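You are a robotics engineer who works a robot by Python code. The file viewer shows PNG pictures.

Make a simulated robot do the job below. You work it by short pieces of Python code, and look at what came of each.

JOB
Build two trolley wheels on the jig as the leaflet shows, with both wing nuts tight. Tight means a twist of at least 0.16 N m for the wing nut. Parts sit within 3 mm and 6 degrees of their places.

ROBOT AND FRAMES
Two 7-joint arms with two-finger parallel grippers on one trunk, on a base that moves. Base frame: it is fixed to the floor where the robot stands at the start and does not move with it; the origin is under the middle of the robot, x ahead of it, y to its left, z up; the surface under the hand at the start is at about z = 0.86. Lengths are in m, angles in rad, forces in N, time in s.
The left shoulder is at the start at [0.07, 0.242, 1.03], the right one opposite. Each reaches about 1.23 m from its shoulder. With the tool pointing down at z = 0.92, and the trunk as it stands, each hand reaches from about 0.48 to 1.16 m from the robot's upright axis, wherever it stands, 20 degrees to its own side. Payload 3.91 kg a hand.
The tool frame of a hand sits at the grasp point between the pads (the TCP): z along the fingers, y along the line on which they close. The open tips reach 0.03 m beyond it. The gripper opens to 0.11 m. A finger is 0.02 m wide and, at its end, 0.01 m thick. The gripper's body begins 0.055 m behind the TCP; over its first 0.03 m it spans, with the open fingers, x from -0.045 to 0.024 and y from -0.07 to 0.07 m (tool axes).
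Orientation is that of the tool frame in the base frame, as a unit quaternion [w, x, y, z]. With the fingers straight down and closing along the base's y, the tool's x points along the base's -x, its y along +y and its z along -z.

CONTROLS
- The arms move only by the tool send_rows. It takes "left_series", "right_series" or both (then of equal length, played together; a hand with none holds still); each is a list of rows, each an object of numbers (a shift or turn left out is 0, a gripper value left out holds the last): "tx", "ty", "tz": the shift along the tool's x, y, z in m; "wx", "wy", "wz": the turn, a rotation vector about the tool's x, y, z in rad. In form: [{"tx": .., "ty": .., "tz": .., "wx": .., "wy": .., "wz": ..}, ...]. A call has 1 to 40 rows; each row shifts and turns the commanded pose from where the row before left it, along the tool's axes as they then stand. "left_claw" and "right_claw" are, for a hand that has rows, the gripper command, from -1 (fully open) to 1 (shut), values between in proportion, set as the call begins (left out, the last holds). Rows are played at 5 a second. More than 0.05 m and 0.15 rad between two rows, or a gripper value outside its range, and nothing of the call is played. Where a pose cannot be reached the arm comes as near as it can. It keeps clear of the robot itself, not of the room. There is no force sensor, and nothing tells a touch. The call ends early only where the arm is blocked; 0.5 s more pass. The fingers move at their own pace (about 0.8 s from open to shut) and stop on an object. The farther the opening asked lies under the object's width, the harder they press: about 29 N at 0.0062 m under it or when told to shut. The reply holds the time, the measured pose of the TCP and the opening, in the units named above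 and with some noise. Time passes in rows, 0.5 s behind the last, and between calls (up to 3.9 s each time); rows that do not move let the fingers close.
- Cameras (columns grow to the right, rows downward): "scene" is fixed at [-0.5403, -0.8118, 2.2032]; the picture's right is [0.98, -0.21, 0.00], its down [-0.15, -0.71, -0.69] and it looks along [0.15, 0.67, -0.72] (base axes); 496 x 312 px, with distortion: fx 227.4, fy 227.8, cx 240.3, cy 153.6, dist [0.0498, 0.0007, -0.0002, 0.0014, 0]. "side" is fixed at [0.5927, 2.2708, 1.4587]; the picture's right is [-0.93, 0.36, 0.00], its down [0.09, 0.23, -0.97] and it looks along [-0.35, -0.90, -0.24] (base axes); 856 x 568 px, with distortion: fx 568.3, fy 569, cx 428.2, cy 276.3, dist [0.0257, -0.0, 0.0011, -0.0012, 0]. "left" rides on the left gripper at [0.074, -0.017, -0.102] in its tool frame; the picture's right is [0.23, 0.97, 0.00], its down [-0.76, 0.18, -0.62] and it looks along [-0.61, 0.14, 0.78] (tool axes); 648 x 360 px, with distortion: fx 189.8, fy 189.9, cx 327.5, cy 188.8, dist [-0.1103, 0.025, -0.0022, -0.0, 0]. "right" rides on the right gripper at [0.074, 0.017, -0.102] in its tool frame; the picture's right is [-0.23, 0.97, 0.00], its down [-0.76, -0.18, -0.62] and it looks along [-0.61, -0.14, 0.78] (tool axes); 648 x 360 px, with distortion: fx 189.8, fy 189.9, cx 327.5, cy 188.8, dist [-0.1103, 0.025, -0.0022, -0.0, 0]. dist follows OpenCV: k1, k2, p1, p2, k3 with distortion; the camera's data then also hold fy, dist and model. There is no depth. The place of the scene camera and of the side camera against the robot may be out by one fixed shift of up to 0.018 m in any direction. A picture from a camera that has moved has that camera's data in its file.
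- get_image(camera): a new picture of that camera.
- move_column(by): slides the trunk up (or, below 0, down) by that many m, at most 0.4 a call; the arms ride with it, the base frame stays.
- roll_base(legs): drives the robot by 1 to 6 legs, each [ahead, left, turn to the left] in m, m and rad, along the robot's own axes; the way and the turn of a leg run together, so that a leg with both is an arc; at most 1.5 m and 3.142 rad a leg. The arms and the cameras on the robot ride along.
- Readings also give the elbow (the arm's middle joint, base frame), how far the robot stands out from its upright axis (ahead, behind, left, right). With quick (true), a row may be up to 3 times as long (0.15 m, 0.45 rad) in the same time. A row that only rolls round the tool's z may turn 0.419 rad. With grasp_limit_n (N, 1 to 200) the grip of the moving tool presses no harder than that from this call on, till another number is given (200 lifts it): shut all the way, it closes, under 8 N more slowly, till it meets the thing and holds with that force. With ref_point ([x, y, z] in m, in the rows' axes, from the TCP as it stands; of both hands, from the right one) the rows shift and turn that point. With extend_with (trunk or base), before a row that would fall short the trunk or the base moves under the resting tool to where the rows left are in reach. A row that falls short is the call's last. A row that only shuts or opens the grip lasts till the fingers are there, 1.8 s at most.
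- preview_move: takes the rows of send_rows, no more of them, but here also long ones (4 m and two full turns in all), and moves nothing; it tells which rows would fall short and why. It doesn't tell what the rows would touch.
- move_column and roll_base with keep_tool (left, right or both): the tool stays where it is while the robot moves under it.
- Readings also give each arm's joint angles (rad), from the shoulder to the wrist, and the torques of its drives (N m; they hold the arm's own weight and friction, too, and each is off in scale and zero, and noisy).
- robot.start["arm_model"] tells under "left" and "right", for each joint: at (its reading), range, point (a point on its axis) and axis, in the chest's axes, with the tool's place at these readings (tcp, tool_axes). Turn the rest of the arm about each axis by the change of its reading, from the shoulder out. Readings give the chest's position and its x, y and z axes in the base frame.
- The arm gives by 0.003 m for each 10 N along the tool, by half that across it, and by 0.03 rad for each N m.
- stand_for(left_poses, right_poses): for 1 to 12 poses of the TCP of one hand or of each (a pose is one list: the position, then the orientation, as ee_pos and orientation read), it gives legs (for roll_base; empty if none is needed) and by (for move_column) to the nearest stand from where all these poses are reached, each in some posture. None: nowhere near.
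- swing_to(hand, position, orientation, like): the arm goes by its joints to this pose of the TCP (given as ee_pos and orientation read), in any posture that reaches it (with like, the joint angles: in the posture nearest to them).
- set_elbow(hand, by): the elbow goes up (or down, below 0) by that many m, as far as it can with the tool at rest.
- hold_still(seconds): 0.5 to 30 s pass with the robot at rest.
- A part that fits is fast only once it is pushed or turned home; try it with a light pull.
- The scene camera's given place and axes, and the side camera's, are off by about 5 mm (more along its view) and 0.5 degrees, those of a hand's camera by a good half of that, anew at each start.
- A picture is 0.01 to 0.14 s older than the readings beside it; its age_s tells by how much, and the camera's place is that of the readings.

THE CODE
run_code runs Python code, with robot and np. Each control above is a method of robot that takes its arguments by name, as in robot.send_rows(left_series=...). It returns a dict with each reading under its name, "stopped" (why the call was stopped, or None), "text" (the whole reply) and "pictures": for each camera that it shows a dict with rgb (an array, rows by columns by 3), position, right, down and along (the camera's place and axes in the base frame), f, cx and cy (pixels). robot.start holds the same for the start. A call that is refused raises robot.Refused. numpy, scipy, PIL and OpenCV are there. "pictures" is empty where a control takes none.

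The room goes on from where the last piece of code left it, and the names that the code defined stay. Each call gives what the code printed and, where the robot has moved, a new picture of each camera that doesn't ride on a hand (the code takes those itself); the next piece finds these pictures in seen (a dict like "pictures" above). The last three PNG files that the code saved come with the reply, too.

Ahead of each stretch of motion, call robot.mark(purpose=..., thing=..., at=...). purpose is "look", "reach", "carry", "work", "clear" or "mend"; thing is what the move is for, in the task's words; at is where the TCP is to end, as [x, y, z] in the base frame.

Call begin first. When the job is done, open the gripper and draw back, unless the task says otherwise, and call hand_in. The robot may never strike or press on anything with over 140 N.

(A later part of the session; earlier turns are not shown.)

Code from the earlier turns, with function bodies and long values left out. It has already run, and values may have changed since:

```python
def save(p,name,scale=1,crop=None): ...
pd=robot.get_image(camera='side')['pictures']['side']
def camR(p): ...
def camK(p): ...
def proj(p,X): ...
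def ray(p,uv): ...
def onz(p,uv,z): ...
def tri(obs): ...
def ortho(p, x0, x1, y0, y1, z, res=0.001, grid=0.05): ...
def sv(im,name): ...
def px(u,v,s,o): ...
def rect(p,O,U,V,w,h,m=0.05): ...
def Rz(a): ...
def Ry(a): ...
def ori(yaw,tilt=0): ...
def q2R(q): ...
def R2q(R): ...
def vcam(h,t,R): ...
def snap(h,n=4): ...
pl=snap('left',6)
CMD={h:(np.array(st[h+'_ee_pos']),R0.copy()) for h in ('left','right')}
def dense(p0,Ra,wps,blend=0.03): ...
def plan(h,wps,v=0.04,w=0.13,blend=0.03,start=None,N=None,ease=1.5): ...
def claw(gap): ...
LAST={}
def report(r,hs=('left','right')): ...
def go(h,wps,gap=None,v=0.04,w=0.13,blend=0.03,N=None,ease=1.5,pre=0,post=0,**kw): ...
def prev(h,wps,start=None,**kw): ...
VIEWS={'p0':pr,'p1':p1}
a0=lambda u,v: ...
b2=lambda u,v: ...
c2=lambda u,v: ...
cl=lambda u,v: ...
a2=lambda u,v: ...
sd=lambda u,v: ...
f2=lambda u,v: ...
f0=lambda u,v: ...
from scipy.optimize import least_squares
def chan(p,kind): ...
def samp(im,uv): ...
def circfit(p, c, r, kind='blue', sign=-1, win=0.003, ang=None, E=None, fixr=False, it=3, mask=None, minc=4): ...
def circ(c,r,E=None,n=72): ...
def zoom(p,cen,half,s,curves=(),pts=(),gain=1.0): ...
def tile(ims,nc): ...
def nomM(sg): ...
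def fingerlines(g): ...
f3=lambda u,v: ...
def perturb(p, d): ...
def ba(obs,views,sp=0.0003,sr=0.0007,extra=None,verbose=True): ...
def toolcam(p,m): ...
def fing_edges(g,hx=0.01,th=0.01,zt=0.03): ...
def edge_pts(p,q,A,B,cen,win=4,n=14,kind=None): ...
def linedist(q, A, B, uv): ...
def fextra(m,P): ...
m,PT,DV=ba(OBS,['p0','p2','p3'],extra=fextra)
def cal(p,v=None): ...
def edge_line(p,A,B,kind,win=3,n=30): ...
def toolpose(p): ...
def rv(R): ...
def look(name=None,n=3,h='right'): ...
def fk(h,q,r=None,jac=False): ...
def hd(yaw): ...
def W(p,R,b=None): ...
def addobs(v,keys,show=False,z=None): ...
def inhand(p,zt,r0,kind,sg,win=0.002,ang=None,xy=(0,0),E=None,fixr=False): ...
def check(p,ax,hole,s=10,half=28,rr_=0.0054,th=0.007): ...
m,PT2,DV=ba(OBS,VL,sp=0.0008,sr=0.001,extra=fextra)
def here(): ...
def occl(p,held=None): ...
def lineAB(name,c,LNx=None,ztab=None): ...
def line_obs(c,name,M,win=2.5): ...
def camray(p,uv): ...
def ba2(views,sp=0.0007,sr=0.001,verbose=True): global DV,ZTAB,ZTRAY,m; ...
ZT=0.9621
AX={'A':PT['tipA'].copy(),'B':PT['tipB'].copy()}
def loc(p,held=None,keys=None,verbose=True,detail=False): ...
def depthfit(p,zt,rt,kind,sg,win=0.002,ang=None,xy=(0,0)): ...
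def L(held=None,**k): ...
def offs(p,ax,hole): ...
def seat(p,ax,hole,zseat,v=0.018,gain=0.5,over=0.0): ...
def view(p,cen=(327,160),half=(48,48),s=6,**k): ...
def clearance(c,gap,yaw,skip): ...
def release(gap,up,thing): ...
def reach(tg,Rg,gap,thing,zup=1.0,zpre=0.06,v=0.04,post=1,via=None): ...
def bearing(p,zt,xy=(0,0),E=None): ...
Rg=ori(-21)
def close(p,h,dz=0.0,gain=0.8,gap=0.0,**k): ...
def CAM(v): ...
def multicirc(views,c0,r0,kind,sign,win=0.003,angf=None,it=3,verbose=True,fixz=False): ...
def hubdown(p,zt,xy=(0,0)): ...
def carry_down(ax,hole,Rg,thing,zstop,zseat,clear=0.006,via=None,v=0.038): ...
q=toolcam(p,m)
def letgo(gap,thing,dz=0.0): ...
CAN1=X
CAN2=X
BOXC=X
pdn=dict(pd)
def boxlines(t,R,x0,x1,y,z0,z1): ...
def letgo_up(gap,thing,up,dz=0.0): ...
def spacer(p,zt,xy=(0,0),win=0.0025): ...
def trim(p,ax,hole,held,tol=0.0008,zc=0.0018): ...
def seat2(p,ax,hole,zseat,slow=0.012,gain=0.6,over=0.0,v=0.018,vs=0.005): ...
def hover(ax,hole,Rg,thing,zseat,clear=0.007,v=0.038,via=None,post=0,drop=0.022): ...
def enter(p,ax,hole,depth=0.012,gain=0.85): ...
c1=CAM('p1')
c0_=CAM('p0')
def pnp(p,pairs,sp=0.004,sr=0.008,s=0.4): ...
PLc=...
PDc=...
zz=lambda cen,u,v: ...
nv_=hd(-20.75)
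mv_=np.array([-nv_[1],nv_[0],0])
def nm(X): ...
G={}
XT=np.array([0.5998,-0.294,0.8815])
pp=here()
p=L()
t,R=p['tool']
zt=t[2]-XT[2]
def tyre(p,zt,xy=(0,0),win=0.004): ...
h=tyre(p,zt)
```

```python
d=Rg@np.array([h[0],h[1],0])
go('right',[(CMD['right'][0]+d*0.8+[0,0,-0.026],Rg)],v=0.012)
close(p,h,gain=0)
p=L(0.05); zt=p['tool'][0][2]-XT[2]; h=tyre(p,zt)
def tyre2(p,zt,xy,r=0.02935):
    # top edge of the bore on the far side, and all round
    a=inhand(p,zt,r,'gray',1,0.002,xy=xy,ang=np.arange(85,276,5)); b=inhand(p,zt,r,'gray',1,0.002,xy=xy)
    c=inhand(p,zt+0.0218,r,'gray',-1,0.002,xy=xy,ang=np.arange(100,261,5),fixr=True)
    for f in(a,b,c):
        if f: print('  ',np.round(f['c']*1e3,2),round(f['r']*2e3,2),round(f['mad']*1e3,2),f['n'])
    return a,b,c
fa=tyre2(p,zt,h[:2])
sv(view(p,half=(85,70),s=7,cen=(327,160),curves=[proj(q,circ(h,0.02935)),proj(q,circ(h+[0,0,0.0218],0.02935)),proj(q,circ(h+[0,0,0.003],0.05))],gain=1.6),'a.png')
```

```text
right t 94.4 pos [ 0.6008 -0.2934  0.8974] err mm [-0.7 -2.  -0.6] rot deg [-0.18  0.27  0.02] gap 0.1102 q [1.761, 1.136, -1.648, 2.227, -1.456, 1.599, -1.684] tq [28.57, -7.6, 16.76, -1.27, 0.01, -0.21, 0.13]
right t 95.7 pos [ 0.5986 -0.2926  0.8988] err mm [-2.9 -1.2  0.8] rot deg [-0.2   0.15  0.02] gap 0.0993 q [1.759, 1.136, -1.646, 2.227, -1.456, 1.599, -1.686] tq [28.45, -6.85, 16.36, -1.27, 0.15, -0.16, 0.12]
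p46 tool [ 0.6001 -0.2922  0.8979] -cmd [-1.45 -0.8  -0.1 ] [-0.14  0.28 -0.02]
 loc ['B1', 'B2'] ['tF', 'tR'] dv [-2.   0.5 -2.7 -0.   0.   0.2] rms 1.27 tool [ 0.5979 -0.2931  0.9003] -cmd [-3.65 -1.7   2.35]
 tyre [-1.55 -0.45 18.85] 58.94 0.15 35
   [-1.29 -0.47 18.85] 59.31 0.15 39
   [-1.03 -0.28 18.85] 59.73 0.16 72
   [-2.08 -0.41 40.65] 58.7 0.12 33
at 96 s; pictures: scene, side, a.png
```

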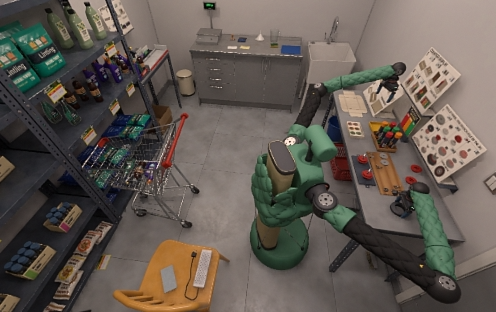

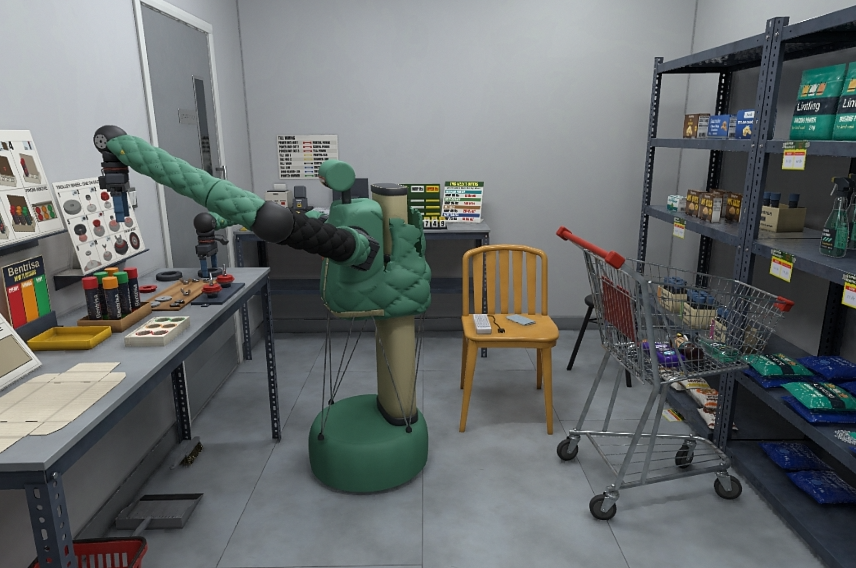

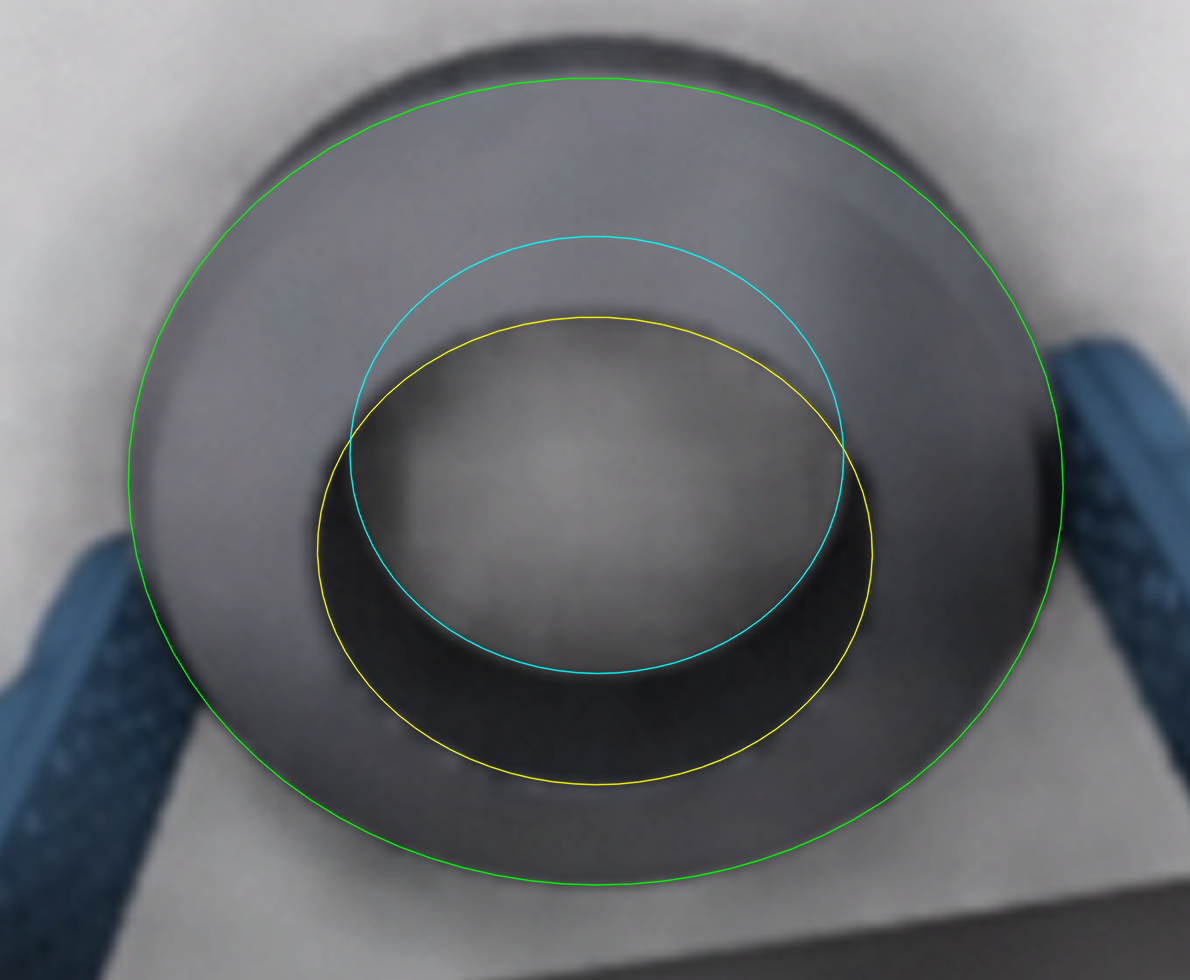

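```python
zt=0.0168; a,b,c_=tyre2(p,zt,(0,0)); hole=np.array([b['c'][0],-0.0002,zt+0.0218]); print(hole)
ZH=0.913; ZF=0.9015
carry_down('B',hole,Rg,'tyre onto the right hub half',ZH+0.005,ZF,clear=0.008)
p=L(0.05); e=offs(p,'B',hole); print('bottom',ZT+e[2])
def hubon(p,ax,z=0.913,ang=None):
    f=circfit(p['cam'],[*AX[ax][:2],z],0.0288,'r',-1,0.002,ang=ang,fixr=True); print(' hub top vs axle',np.round((f['c']-AX[ax])[:2]*1e3,2),f['n'],round(f['mad']*1e3,2)); return f
sv(view(p,half=(85,70),s=7,cen=(327,160),curves=[proj(q,circ(hole-[0,0,0.0218],0.02935)),proj(q,circ(hole,0.02935)),proj(p['cam'],circ([*AX['B'][:2],ZH],0.0288))],gain=1.6),'a.png')
for v in('p42','p43','p44'): hubon(VIEWS[v],'B',ang=159+np.arange(-75,76,5))
for v in('p37','p38','p39'): hubon(VIEWS[v],'A',0.9135,ang=159+np.arange(-75,76,5))
```

```text
[ 0.02 -0.14 16.8 ] 58.27 0.15 39
   [ 0.29  0.04 16.8 ] 58.69 0.16 72
   [-0.4  -0.13 38.6 ] 58.7 0.08 33
[ 0.00028612 -0.0002      0.0386    ]
right t 100.2 pos [ 0.5487 -0.0208  0.9546] err mm [-1.5  0.5 -2. ] rot deg [-0.23  0.04  0.02] gap 0.0993 q [1.847, 0.611, -1.593, 2.217, -1.318, 1.545, -1.176] tq [39.14, -3.74, 17.01, -4.46, 0.15, -0.01, 0.12]
p47 tool [ 0.5495 -0.0219  0.9567] -cmd [-0.7  -0.62  0.1 ] [-0.16  0.1  -0.  ]
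 loc ['W1'] ['jN', 'jL', 'tL', 'jR'] dv [-0.1 -0.7 -0.5  0.2 -0.1  0.3] rms 0.54 tool [ 0.5487 -0.0215  0.9566] -cmd [-1.53 -0.21  0.05]
 hole - axle mm [  0.69   1.19 -44.04]
bottom 0.9180646060695292
 hub top vs axle [0.73 0.51] 31 0.24
 hub top vs axle [0.49 0.61] 31 0.21
 hub top vs axle [0.17 0.46] 31 0.09
 hub top vs axle [0.94 0.54] 31 0.16
 hub top vs axle [0.62 0.72] 31 0.19
 hub top vs axle [0.39 0.52] 31 0.16
at 100 s; pictures: scene, side, a.png
```

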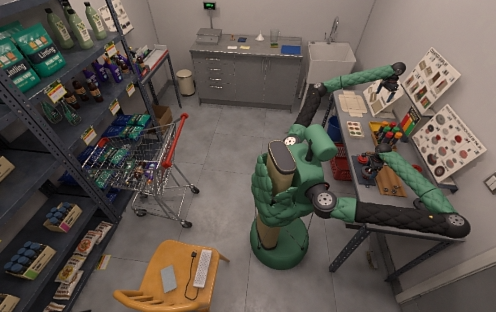

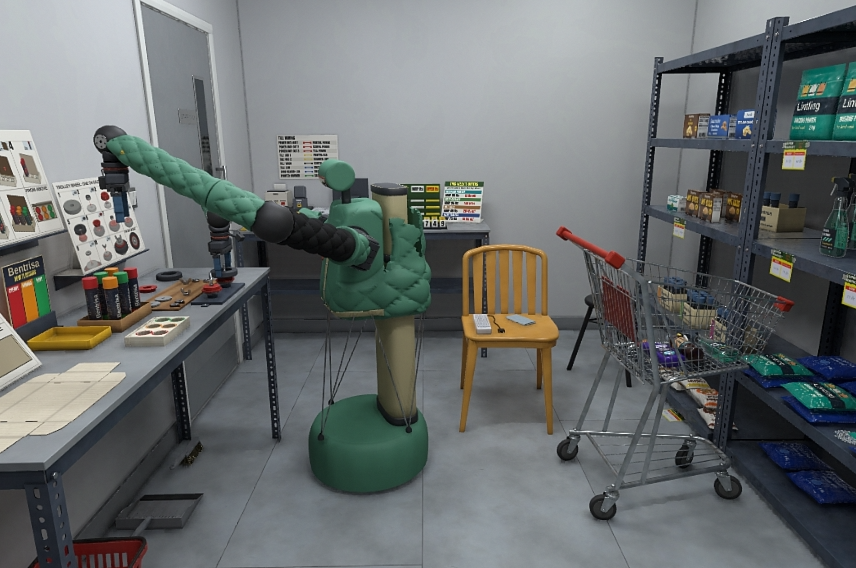

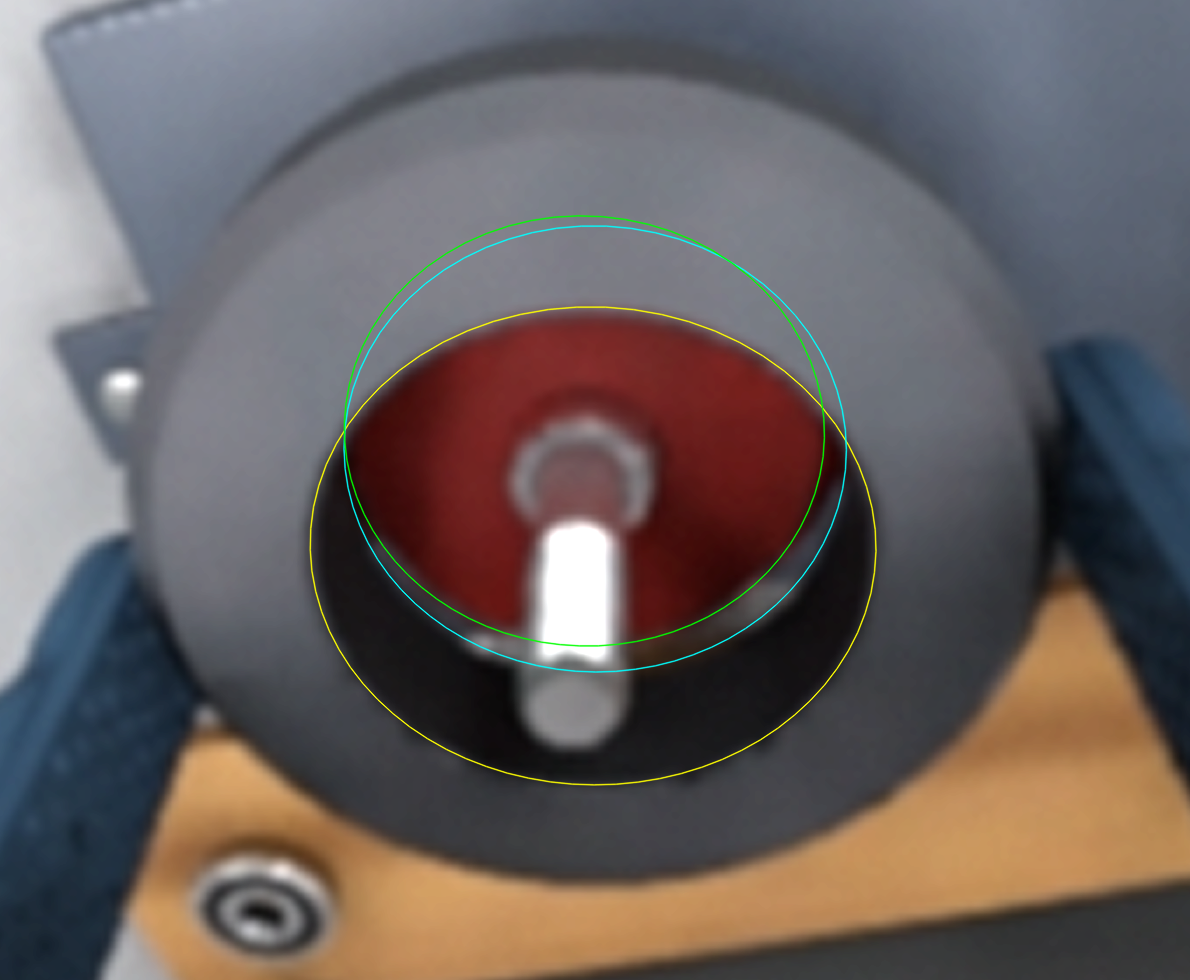

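```python
hole[0]=-0.0002
def lower(p,ax,hole,zseat,gain=0.8,over=0.001,v=0.004,bias=(0,0)):
    e=offs(p,ax,hole); c0,R=CMD['right']; dz=zseat-(ZT+e[2])-over; c1=c0-gain*np.array([e[0]-bias[0],e[1]-bias[1],0])
    r1,e1=plan('right',[(c1+[0,0,-0.0015],R)],N=1,ease=0)
    r2,e2=plan('right',[(c1+[0,0,dz],R)],v=v,ease=1,start=e1)
    r=robot.send_rows(right_series=r1+r2); CMD['right']=e2; report(r,('right',)); return r
lower(p,'B',hole,ZF,gain=0.9,over=0.001,bias=(0.0001,0.0002))
p=L(0.05); e=offs(p,'B',hole); print('bottom',ZT+e[2])
cvt=[proj(q,circ(hole-[0,0,0.0218],0.02935)),proj(q,circ(hole,0.02935))]
sv(view(p,half=(85,70),s=7,cen=(327,160),curves=cvt+[proj(p['cam'],circ([*AX['B'][:2],ZH],0.0288))],gain=1.6),'a.png')
```

```text
hole - axle mm [  1.15   1.02 -44.04]
right t 101.8 pos [ 0.5469 -0.0214  0.9407] err mm [-2.4  0.6  1.7] rot deg [-0.23  0.04  0.02] gap 0.0993 q [1.827, 0.616, -1.606, 2.229, -1.344, 1.536, -1.169] tq [37.94, -4.37, 15.33, -3.06, 0.17, -0.49, 0.22]
p48 tool [ 0.5472 -0.023   0.9417] -cmd [-2.11 -1.02  2.65] [-0.12  0.18 -0.02]
 loc [] ['jN', 'jL', 'tL', 'jR'] dv [-0.4  0.4  0.1 -0.1 -0.1 -0.1] rms 0.08 tool [ 0.5473 -0.0236  0.9419] -cmd [-2.   -1.59  2.86]
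 hole - axle mm [ -0.31  -1.09 -58.79]
bottom 0.9033147758070246
at 102 s; pictures: scene, side, a.png
```

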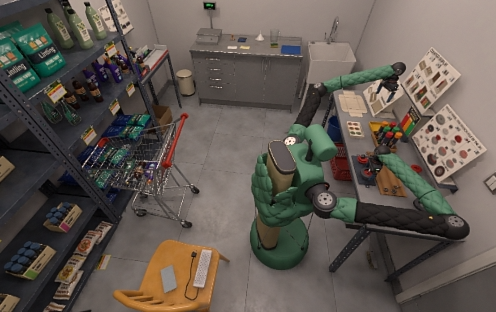

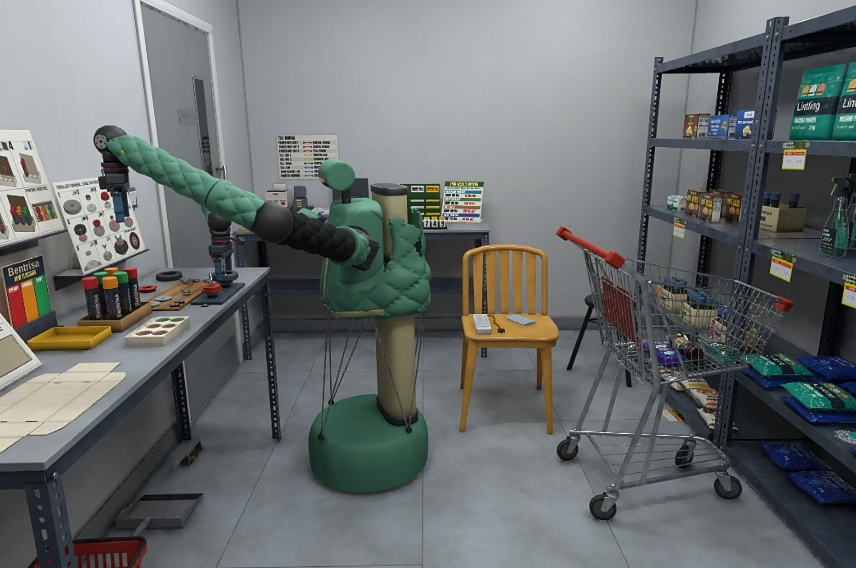

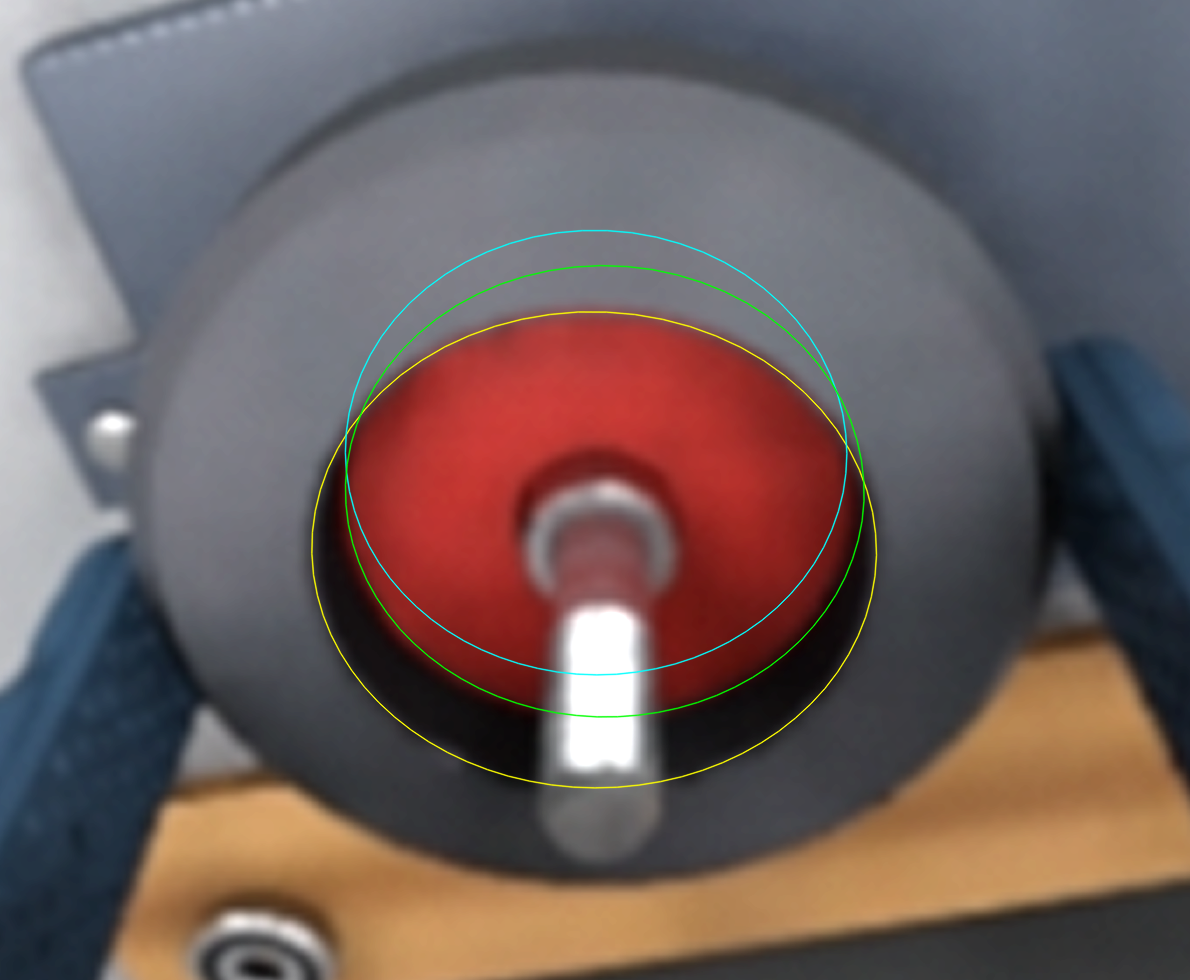

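```python
robot.mark(purpose='work',thing='press the tyre home',at=np.round(p['tool'][0]+[0,0,-0.002],4).tolist())
go('right',[(CMD['right'][0]+[0,0.0004,-0.003],Rg)],N=1,ease=0)
p=L(0.05); e=offs(p,'B',hole); print('bottom',ZT+e[2])
sv(view(p,half=(85,70),s=5,cen=(327,160),curves=cvt+[proj(p['cam'],circ([*AX['B'][:2],ZH],0.0288))],gain=1.6),'a.png')
for v in('p45','p46'):
    c=CAM(v)
    for k in('H3','H4'):
        f=circfit(c,G[k],0.035,'red',-1,0.006,ang=np.degrees(np.arctan2(*(G[k]-c['position'])[1::-1]))+np.arange(-100,101,5),fixr=True)
        if f: print(v,k,np.round(f['c'],4),nm(f['c']),f['mad'],f['n'])
```

```text
right t 102.2 pos [ 0.5469 -0.0213  0.9407] err mm [-2.4  0.3  4.7] rot deg [-0.25 -0.07  0.02] gap 0.0993 q [1.826, 0.616, -1.604, 2.229, -1.346, 1.536, -1.171] tq [32.6, -4.87, 10.87, -2.22, 0.14, -0.44, 0.21]
p49 tool [ 0.5471 -0.023   0.9416] -cmd [-2.18 -1.44  5.58] [-0.13  0.16 -0.01]
 loc [] ['jN', 'jL', 'tL', 'jR'] dv [-0.4  0.5  0.1 -0.1 -0.1 -0.1] rms 0.13 tool [ 0.5472 -0.0236  0.9418] -cmd [-2.03 -2.    5.79]
 hole - axle mm [ -0.33  -1.1  -58.86]
bottom 0.9032430347345567
p45 H3 [ 0.828  -0.1154  0.8741] [0.8152 0.1854 0.8741] 0.00027670710312412833 41
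p45 H4 [ 0.9383 -0.029   0.8741] [0.8877 0.3054 0.8741] 0.0005417891004372774 26
p46 H3 [ 0.8277 -0.1155  0.8741] [0.8149 0.1853 0.8741] 0.000261629972320411 41
p46 H4 [ 0.937  -0.0295  0.8741] [0.8867 0.3044 0.8741] 0.00043374304846981876 19
at 102 s; pictures: scene, side, a.png
```

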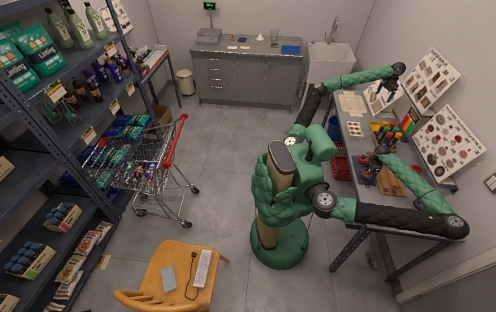

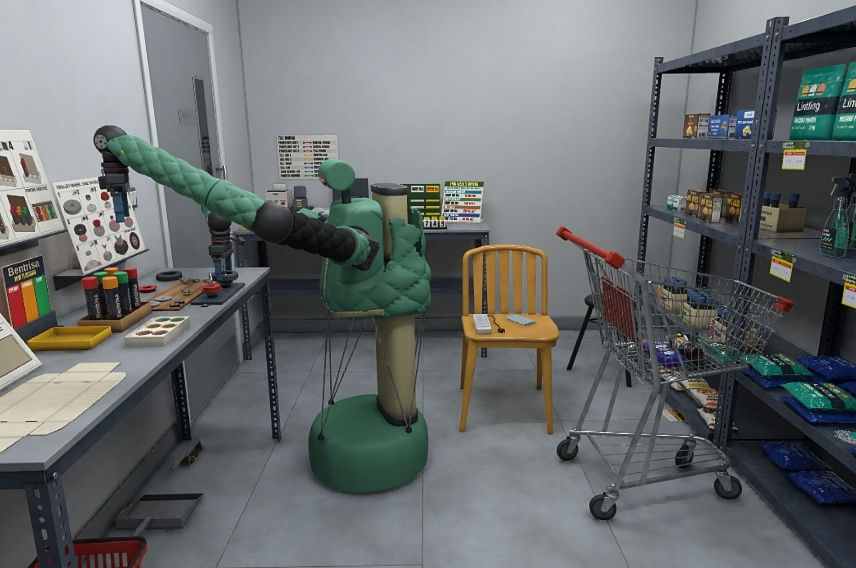

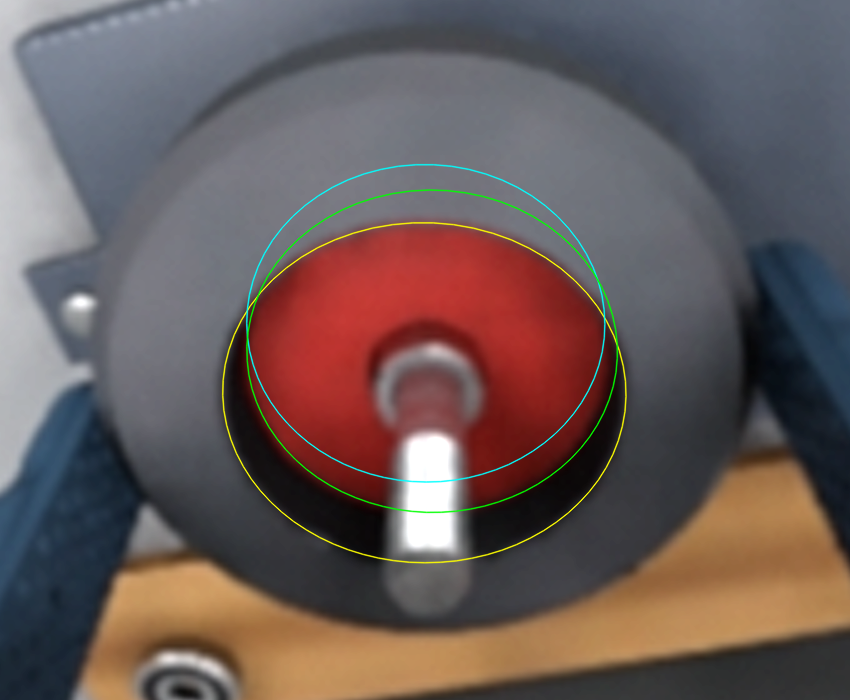

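```python
ZF=0.903
OFF=np.array([-0.002,-0.0015,0.0008])
letgo(0.11,'tyre',0.0045)
XT=np.array([0.759,-0.2985,0.8815]); pp=here(); Rt=ori(3)
robot.mark(purpose='reach',thing='tyre (step 5)',at=[0.759,-0.2985,0.898])
go('right',[W((pp[0],pp[1],1.012),Rg,0.03),W((XT[0]-0.008,XT[1],0.985),Rt,0.05),W((XT[0],XT[1],0.924),Rt)],v=0.042,ease=2.5)
p=L(); t,R=toolpose(p); zt=0.924-XT[2]
h=tyre(p,zt); a,b,c_=tyre2(p,zt,h[:2]); save(p,'b.png',2)
```

```text
right t 103.0 pos [ 0.5467 -0.0211  0.9404] err mm [-2.6  0.5 -0.1] rot deg [-0.23  0.04  0.02] gap 0.11 q [1.826, 0.614, -1.604, 2.229, -1.344, 1.538, -1.169] tq [38.41, -3.15, 16.78, -3.19, -0.02, -0.13, 0.09]
right t 106.8 pos [ 0.7595 -0.2972  0.9217] err mm [-1.5 -0.2 -1.5] rot deg [-0.12  0.11 -0.36] gap 0.11 q [1.723, 0.956, -1.599, 1.848, -1.47, 1.637, -2.295] tq [38.4, -5.71, 18.51, -0.98, -0.14, -0.09, 0.16]
p50 tool [ 0.7585 -0.2986  0.9224] -cmd [-2.52 -1.57 -0.8 ] [-0.31  0.13 -0.32]
 loc [] ['tF', 'tR'] dv [-0.8 -0.9 -0.1  0.1 -0.1 -0.2] rms 0.24 tool [ 0.7576 -0.2993  0.9219] -cmd [-3.42 -2.26 -1.29]
 tyre [-1.63  0.27 42.5 ] 58.92 0.2 35
   [-1.57  0.27 42.5 ] 58.99 0.19 39
   [-1.31  0.26 42.5 ] 59.24 0.14 72
   [-2.17  0.1  64.3 ] 58.7 0.16 33
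at 107 s; pictures: scene, side, b.png
```

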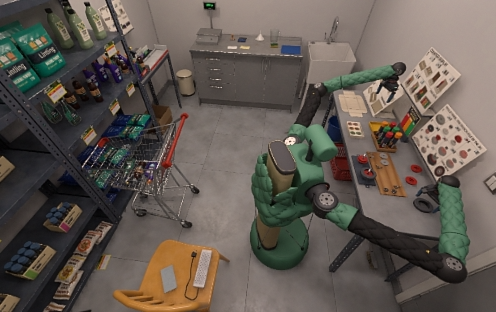

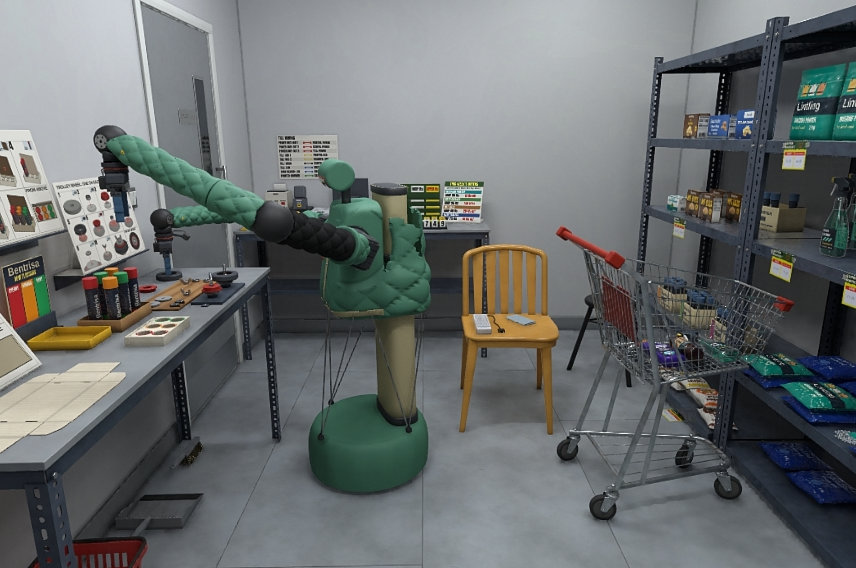

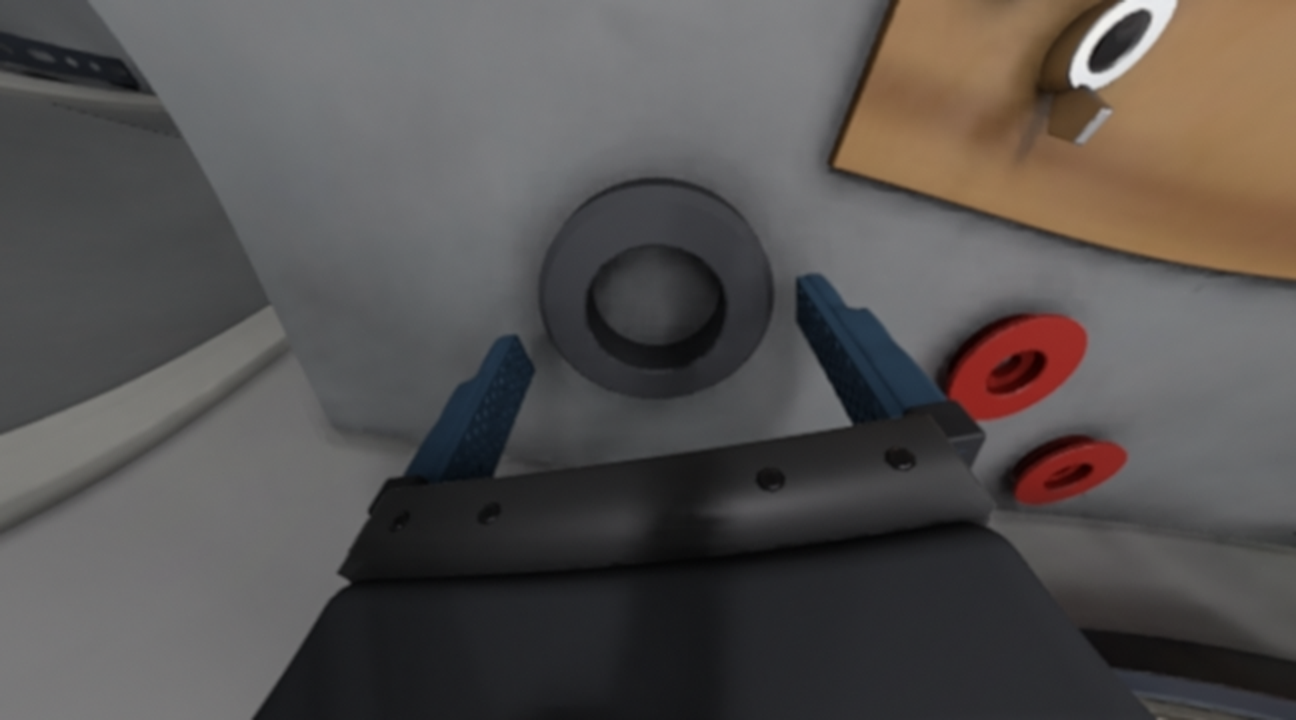

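```python
d=Rt@np.array([-0.0008,0.0004,0])
go('right',[(CMD['right'][0]+d*0.6+[0,0,-0.0245],Rt)],v=0.012)
close(p,h,gain=0)
p=L(0.05); assert 0.096<LAST['right_finger_gap']<0.102
a,b,c_=tyre2(p,0.0168,(0,0)); cc=toolcam(p,m)['position']; Xs=cc+(b['c']-cc)*0.02935/b['r']; print('by size',Xs)
zt=Xs[2]; a,b,c_=tyre2(p,zt,Xs[:2]); hole=np.array([b['c'][0]-0.0005,-0.0002,zt+0.0218]); print(hole)
pp=here(); ztop=ZT+0.008+hole[2]+0.008
via=[W(pp+[0,0,0.03],Rt,0.015),W((pp[0]-0.035,pp[1]+0.025,ztop),ori(-2),0.06)]
carry_down('A',hole,Rg,'tyre onto the left hub half',ZH+0.007,ZF,clear=0.008,via=via)
p=L(0.05); e=offs(p,'A',hole); print('bottom',ZT+e[2])
cvt=[proj(q,circ(hole-[0,0,0.0218],0.02935)),proj(q,circ(hole,0.02935))]
sv(view(p,half=(85,70),s=7,cen=(327,160),curves=cvt+[proj(p['cam'],circ([*AX['A'][:2],ZH],0.0288))],gain=1.6),'a.png')
```

```text
right t 107.9 pos [ 0.7594 -0.2971  0.8968] err mm [-2.1 -0.4 -1.9] rot deg [-0.01  0.23  0.09] gap 0.11 q [1.707, 0.956, -1.623, 1.852, -1.484, 1.6, -2.3] tq [39.16, -5.02, 19.03, -0.51, -0.03, -0.01, 0.2]
right t 109.7 pos [ 0.7591 -0.297   0.8964] err mm [-2.4 -0.3 -2.3] rot deg [-0.23 -0.12  0.09] gap 0.0989 q [1.707, 0.956, -1.623, 1.855, -1.491, 1.6, -2.299] tq [39.7, -4.42, 19.32, -0.33, 0.02, -0.14, 0.08]
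p51 tool [ 0.7586 -0.297   0.8983] -cmd [-2.86 -0.31 -0.38] [-0.22 -0.05  0.11]
 loc [] ['tF', 'tR'] dv [-1.  -0.7  0.1  0.1 -0.1 -0.2] rms 0.2 tool [ 0.758  -0.2979  0.8979] -cmd [-3.51 -1.18 -0.84]
   [-0.36 -0.39 16.8 ] 58.72 0.2 39
   [-0.08 -0.24 16.8 ] 59.13 0.16 72
   [-0.95 -0.33 38.6 ] 58.7 0.12 33
by size [ 0.00046767 -0.00010799  0.0159548 ]
   [ 0.19 -0.26 15.95] 58.3 0.2 39
   [ 0.47 -0.11 15.95] 58.7 0.16 72
   [-0.26 -0.25 37.75] 58.7 0.12 33
[-3.05429634e-05 -2.00000000e-04  3.77547951e-02]
right t 115.2 pos [0.599  0.1131 0.9561] err mm [-1.5 -0.6 -0.9] rot deg [-0.09  0.13  0.02] gap 0.0989 q [1.836, 0.346, -1.602, 1.967, -1.325, 1.531, -1.162] tq [43.02, -0.51, 19.06, -3.29, 0.06, -0.16, 0.08]
p52 tool [0.5991 0.1124 0.9582] -cmd [-1.47 -1.29  1.25] [-0.18  0.21 -0.07]
 loc [] ['jN', 'jL'] dv [ 0.  -0.  -0.   0.   0.1 -0.2] rms 0.41 tool [0.599  0.1125 0.9582] -cmd [-1.5  -1.24  1.25]
 hole - axle mm [  0.36   0.14 -41.63]
bottom 0.920470386042239
at 115 s; pictures: scene, side, a.png
```

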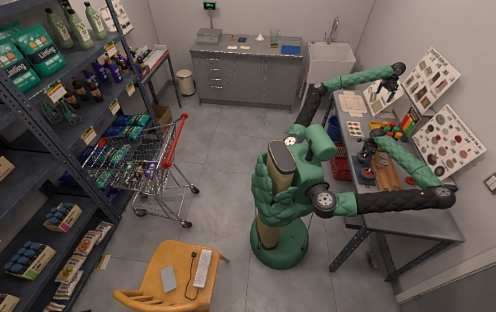

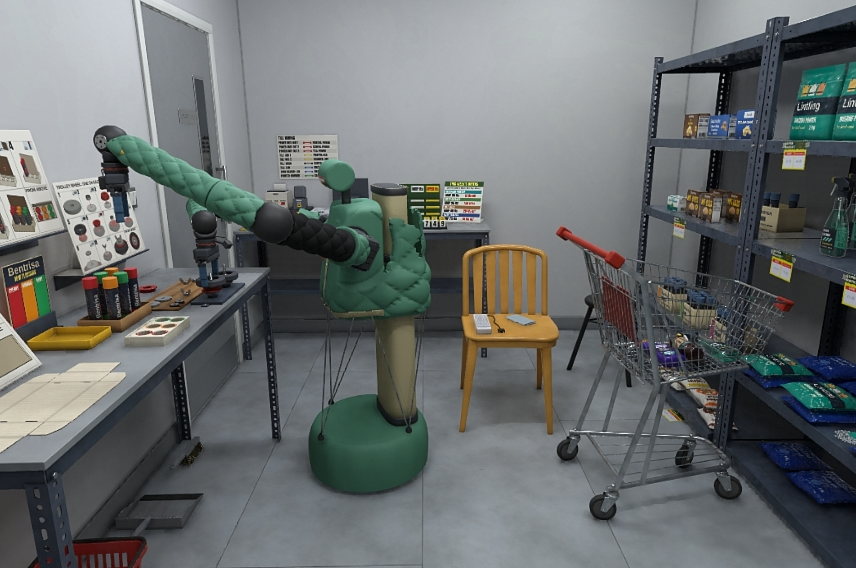

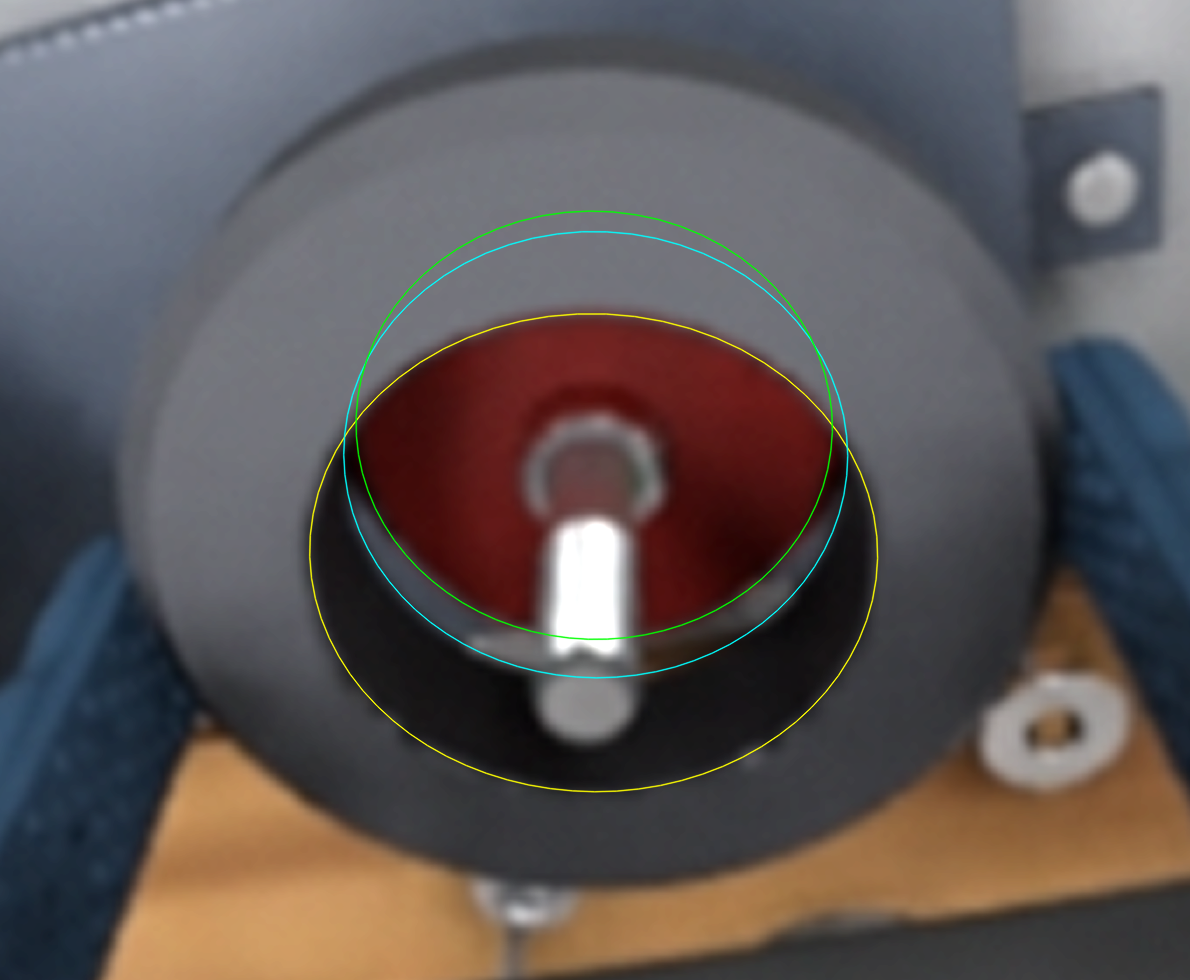

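```python
lower(p,'A',hole,ZF,gain=0.5,over=0.002)
p=L(0.05); e=offs(p,'A',hole); print('bottom',ZT+e[2])
ims=[view(p,half=(80,60),s=4,cen=(327,160),curves=cvt+[proj(p['cam'],circ([*AX['A'][:2],ZH],0.0288))],gain=1.6)]
VIEWS['pl']=dict(PLc); VIEWS['pl']['cam']=PLc; VIEWS['pl']['gap']=0.11
for k,vs in(('H3',['p0','p45','p46','p50','p51','p3']),('H4',['p45','p46','p50','p51','pl'])):
    x=multicirc(vs,G[k],0.035,'red',-1,0.004,angf=180+np.arange(-90,91,5),fixz=True); G[k]=x[:3].copy(); print(nm(G[k]))
    y=multicirc(vs,G[k],0.0155,'r',1,0.003,angf=180+np.arange(-90,91,5),fixz=True)
    c=CAM('p50'); ims.append(zoom(c,proj(c,G[k]),(40,30),8,[proj(c,circ(G[k],0.035)),proj(c,circ(G[k],0.0155)),proj(c,circ(G[k]-[0,0,0.007],0.0155)),proj(c,circ(G[k]-[0,0,0.007],0.0085))],gain=1.6))
sv(tile(ims,2),'a.png')
```

```text
hole - axle mm [  0.36   0.14 -41.63]
right t 116.8 pos [0.5982 0.1119 0.9394] err mm [-2.2 -1.7  1.9] rot deg [-0.11  0.02  0.02] gap 0.0989 q [1.817, 0.344, -1.614, 1.976, -1.351, 1.517, -1.155] tq [38.94, -1.52, 14.79, -2.24, 0.19, -0.25, 0.14]
p53 tool [0.5979 0.1122 0.9405] -cmd [-2.42 -1.43  2.99] [-0.05  0.15 -0.11]
 loc [] ['jN', 'jL'] dv [ 0.3  0.3  0.1 -0.1  0.3 -0.3] rms 0.58 tool [0.5984 0.1123 0.9406] -cmd [-2.01 -1.28  3.1 ]
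 hole - axle mm [ -0.28   0.12 -59.26]
bottom 0.9028415641966971
Traceback (most recent call last):
  File "code68", line 7, in <module>
    x=multicirc(vs,G[k],0.035,'red',-1,0.004,angf=180+np.arange(-90,91,5),fixz=True); G[k]=x[:3].copy(); print(nm(G[k]))
  File "code42", line 18, in multicirc
    o=least_squares(res,x,loss='cauchy',f_scale=0.0003,x_scale=0.001); x=o.x
  File "code42", line 17, in res
    return np.concatenate(out)
           ~~~~~~~~~~~~~~^^^^^
ValueError: need at least one array to concatenate
at 117 s; pictures: scene, side
```

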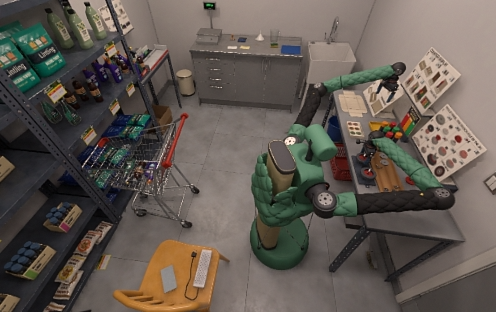

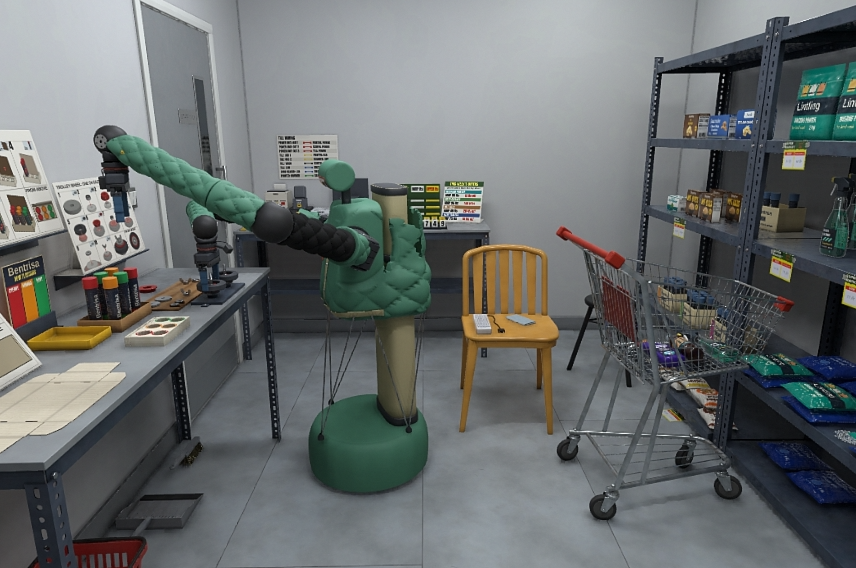

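```python
def multicirc(views,c0,r0,kind,sign,win=0.003,angf=None,it=3,verbose=True,fixz=False):
    x=np.r_[c0,r0]
    for k in range(it):
        D=[]
        for v in views:
            c=CAM(v); ang=None
            if angf is not None:
                a=np.degrees(np.arctan2(*(c['position']-x[:3])[1::-1])); ang=a+np.array(angf)
            f=circfit(c,x[:3],x[3],kind,sign,win if k==0 else 0.0025,ang=ang,it=1,mask=occl(VIEWS[v]) if v!='pl' else None)
            if f: D.append((c,ray(c,f['pts']),v))
        def res(x):
            z=c0[2] if fixz else x[2]; out=[np.array([(x[2]-c0[2])*(1 if fixz else 1e-3)])]
            for c,d,v in D:
                t=(z-c['position'][2])/d[:,2]; Q=c['position']+d*t[:,None]; out.append((np.linalg.norm(Q[:,:2]-x[:2],axis=1)-x[3]))
            return np.concatenate(out)
        o=least_squares(res,x,loss='cauchy',f_scale=0.0003,x_scale=0.001); x=o.x
    if verbose: print(np.round(x[:3],4),'dia',round(x[3]*2e3,2),'mad',round(np.median(np.abs(o.fun))*1e3,2),len(o.fun),[d[2] for d in D])
    return x
ims=ims[:1]
G['H3']=np.array([0.828,-0.1155,0.8743]); G['H4']=np.array([0.938,-0.028,0.8743])
for k,vs in(('H3',['p0','p45','p46','p50','p51','p3']),('H4',['p45','p46','p50','p51','pl'])):
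    x=multicirc(vs,G[k],0.035,'red',-1,0.004,angf=180+np.arange(-90,91,5),fixz=True); G[k]=x[:3].copy(); print(nm(G[k]))
    y=multicirc(vs,G[k],0.0155,'r',1,0.003,angf=180+np.arange(-90,91,5),fixz=True)
    c=CAM('p50'); ims.append(zoom(c,proj(c,G[k]),(40,30),8,[proj(c,circ(G[k],0.035)),proj(c,circ(G[k],0.0155)),proj(c,circ(G[k]-[0,0,0.007],0.0155)),proj(c,circ(G[k]-[0,0,0.007],0.0085))],gain=1.6))
sv(tile(ims,2),'a.png')
```

```text
[ 0.828  -0.1156  0.8743] dia 69.05 mad 0.58 140 ['p0', 'p45', 'p46', 'p50', 'p51']
[0.8152 0.1852 0.8743]
[ 0.8261 -0.117   0.8743] dia 29.82 mad 0.48 144 ['p0', 'p45', 'p46', 'p50', 'p51']
[ 0.9404 -0.0298  0.8743] dia 63.06 mad 1.26 155 ['p45', 'p46', 'p50', 'p51', 'pl']
[0.89   0.3053 0.8743]
[ 0.9375 -0.0283  0.8743] dia 23.94 mad 1.08 169 ['p45', 'p46', 'p50', 'p51', 'pl']
at 117 s; pictures: a.png
```

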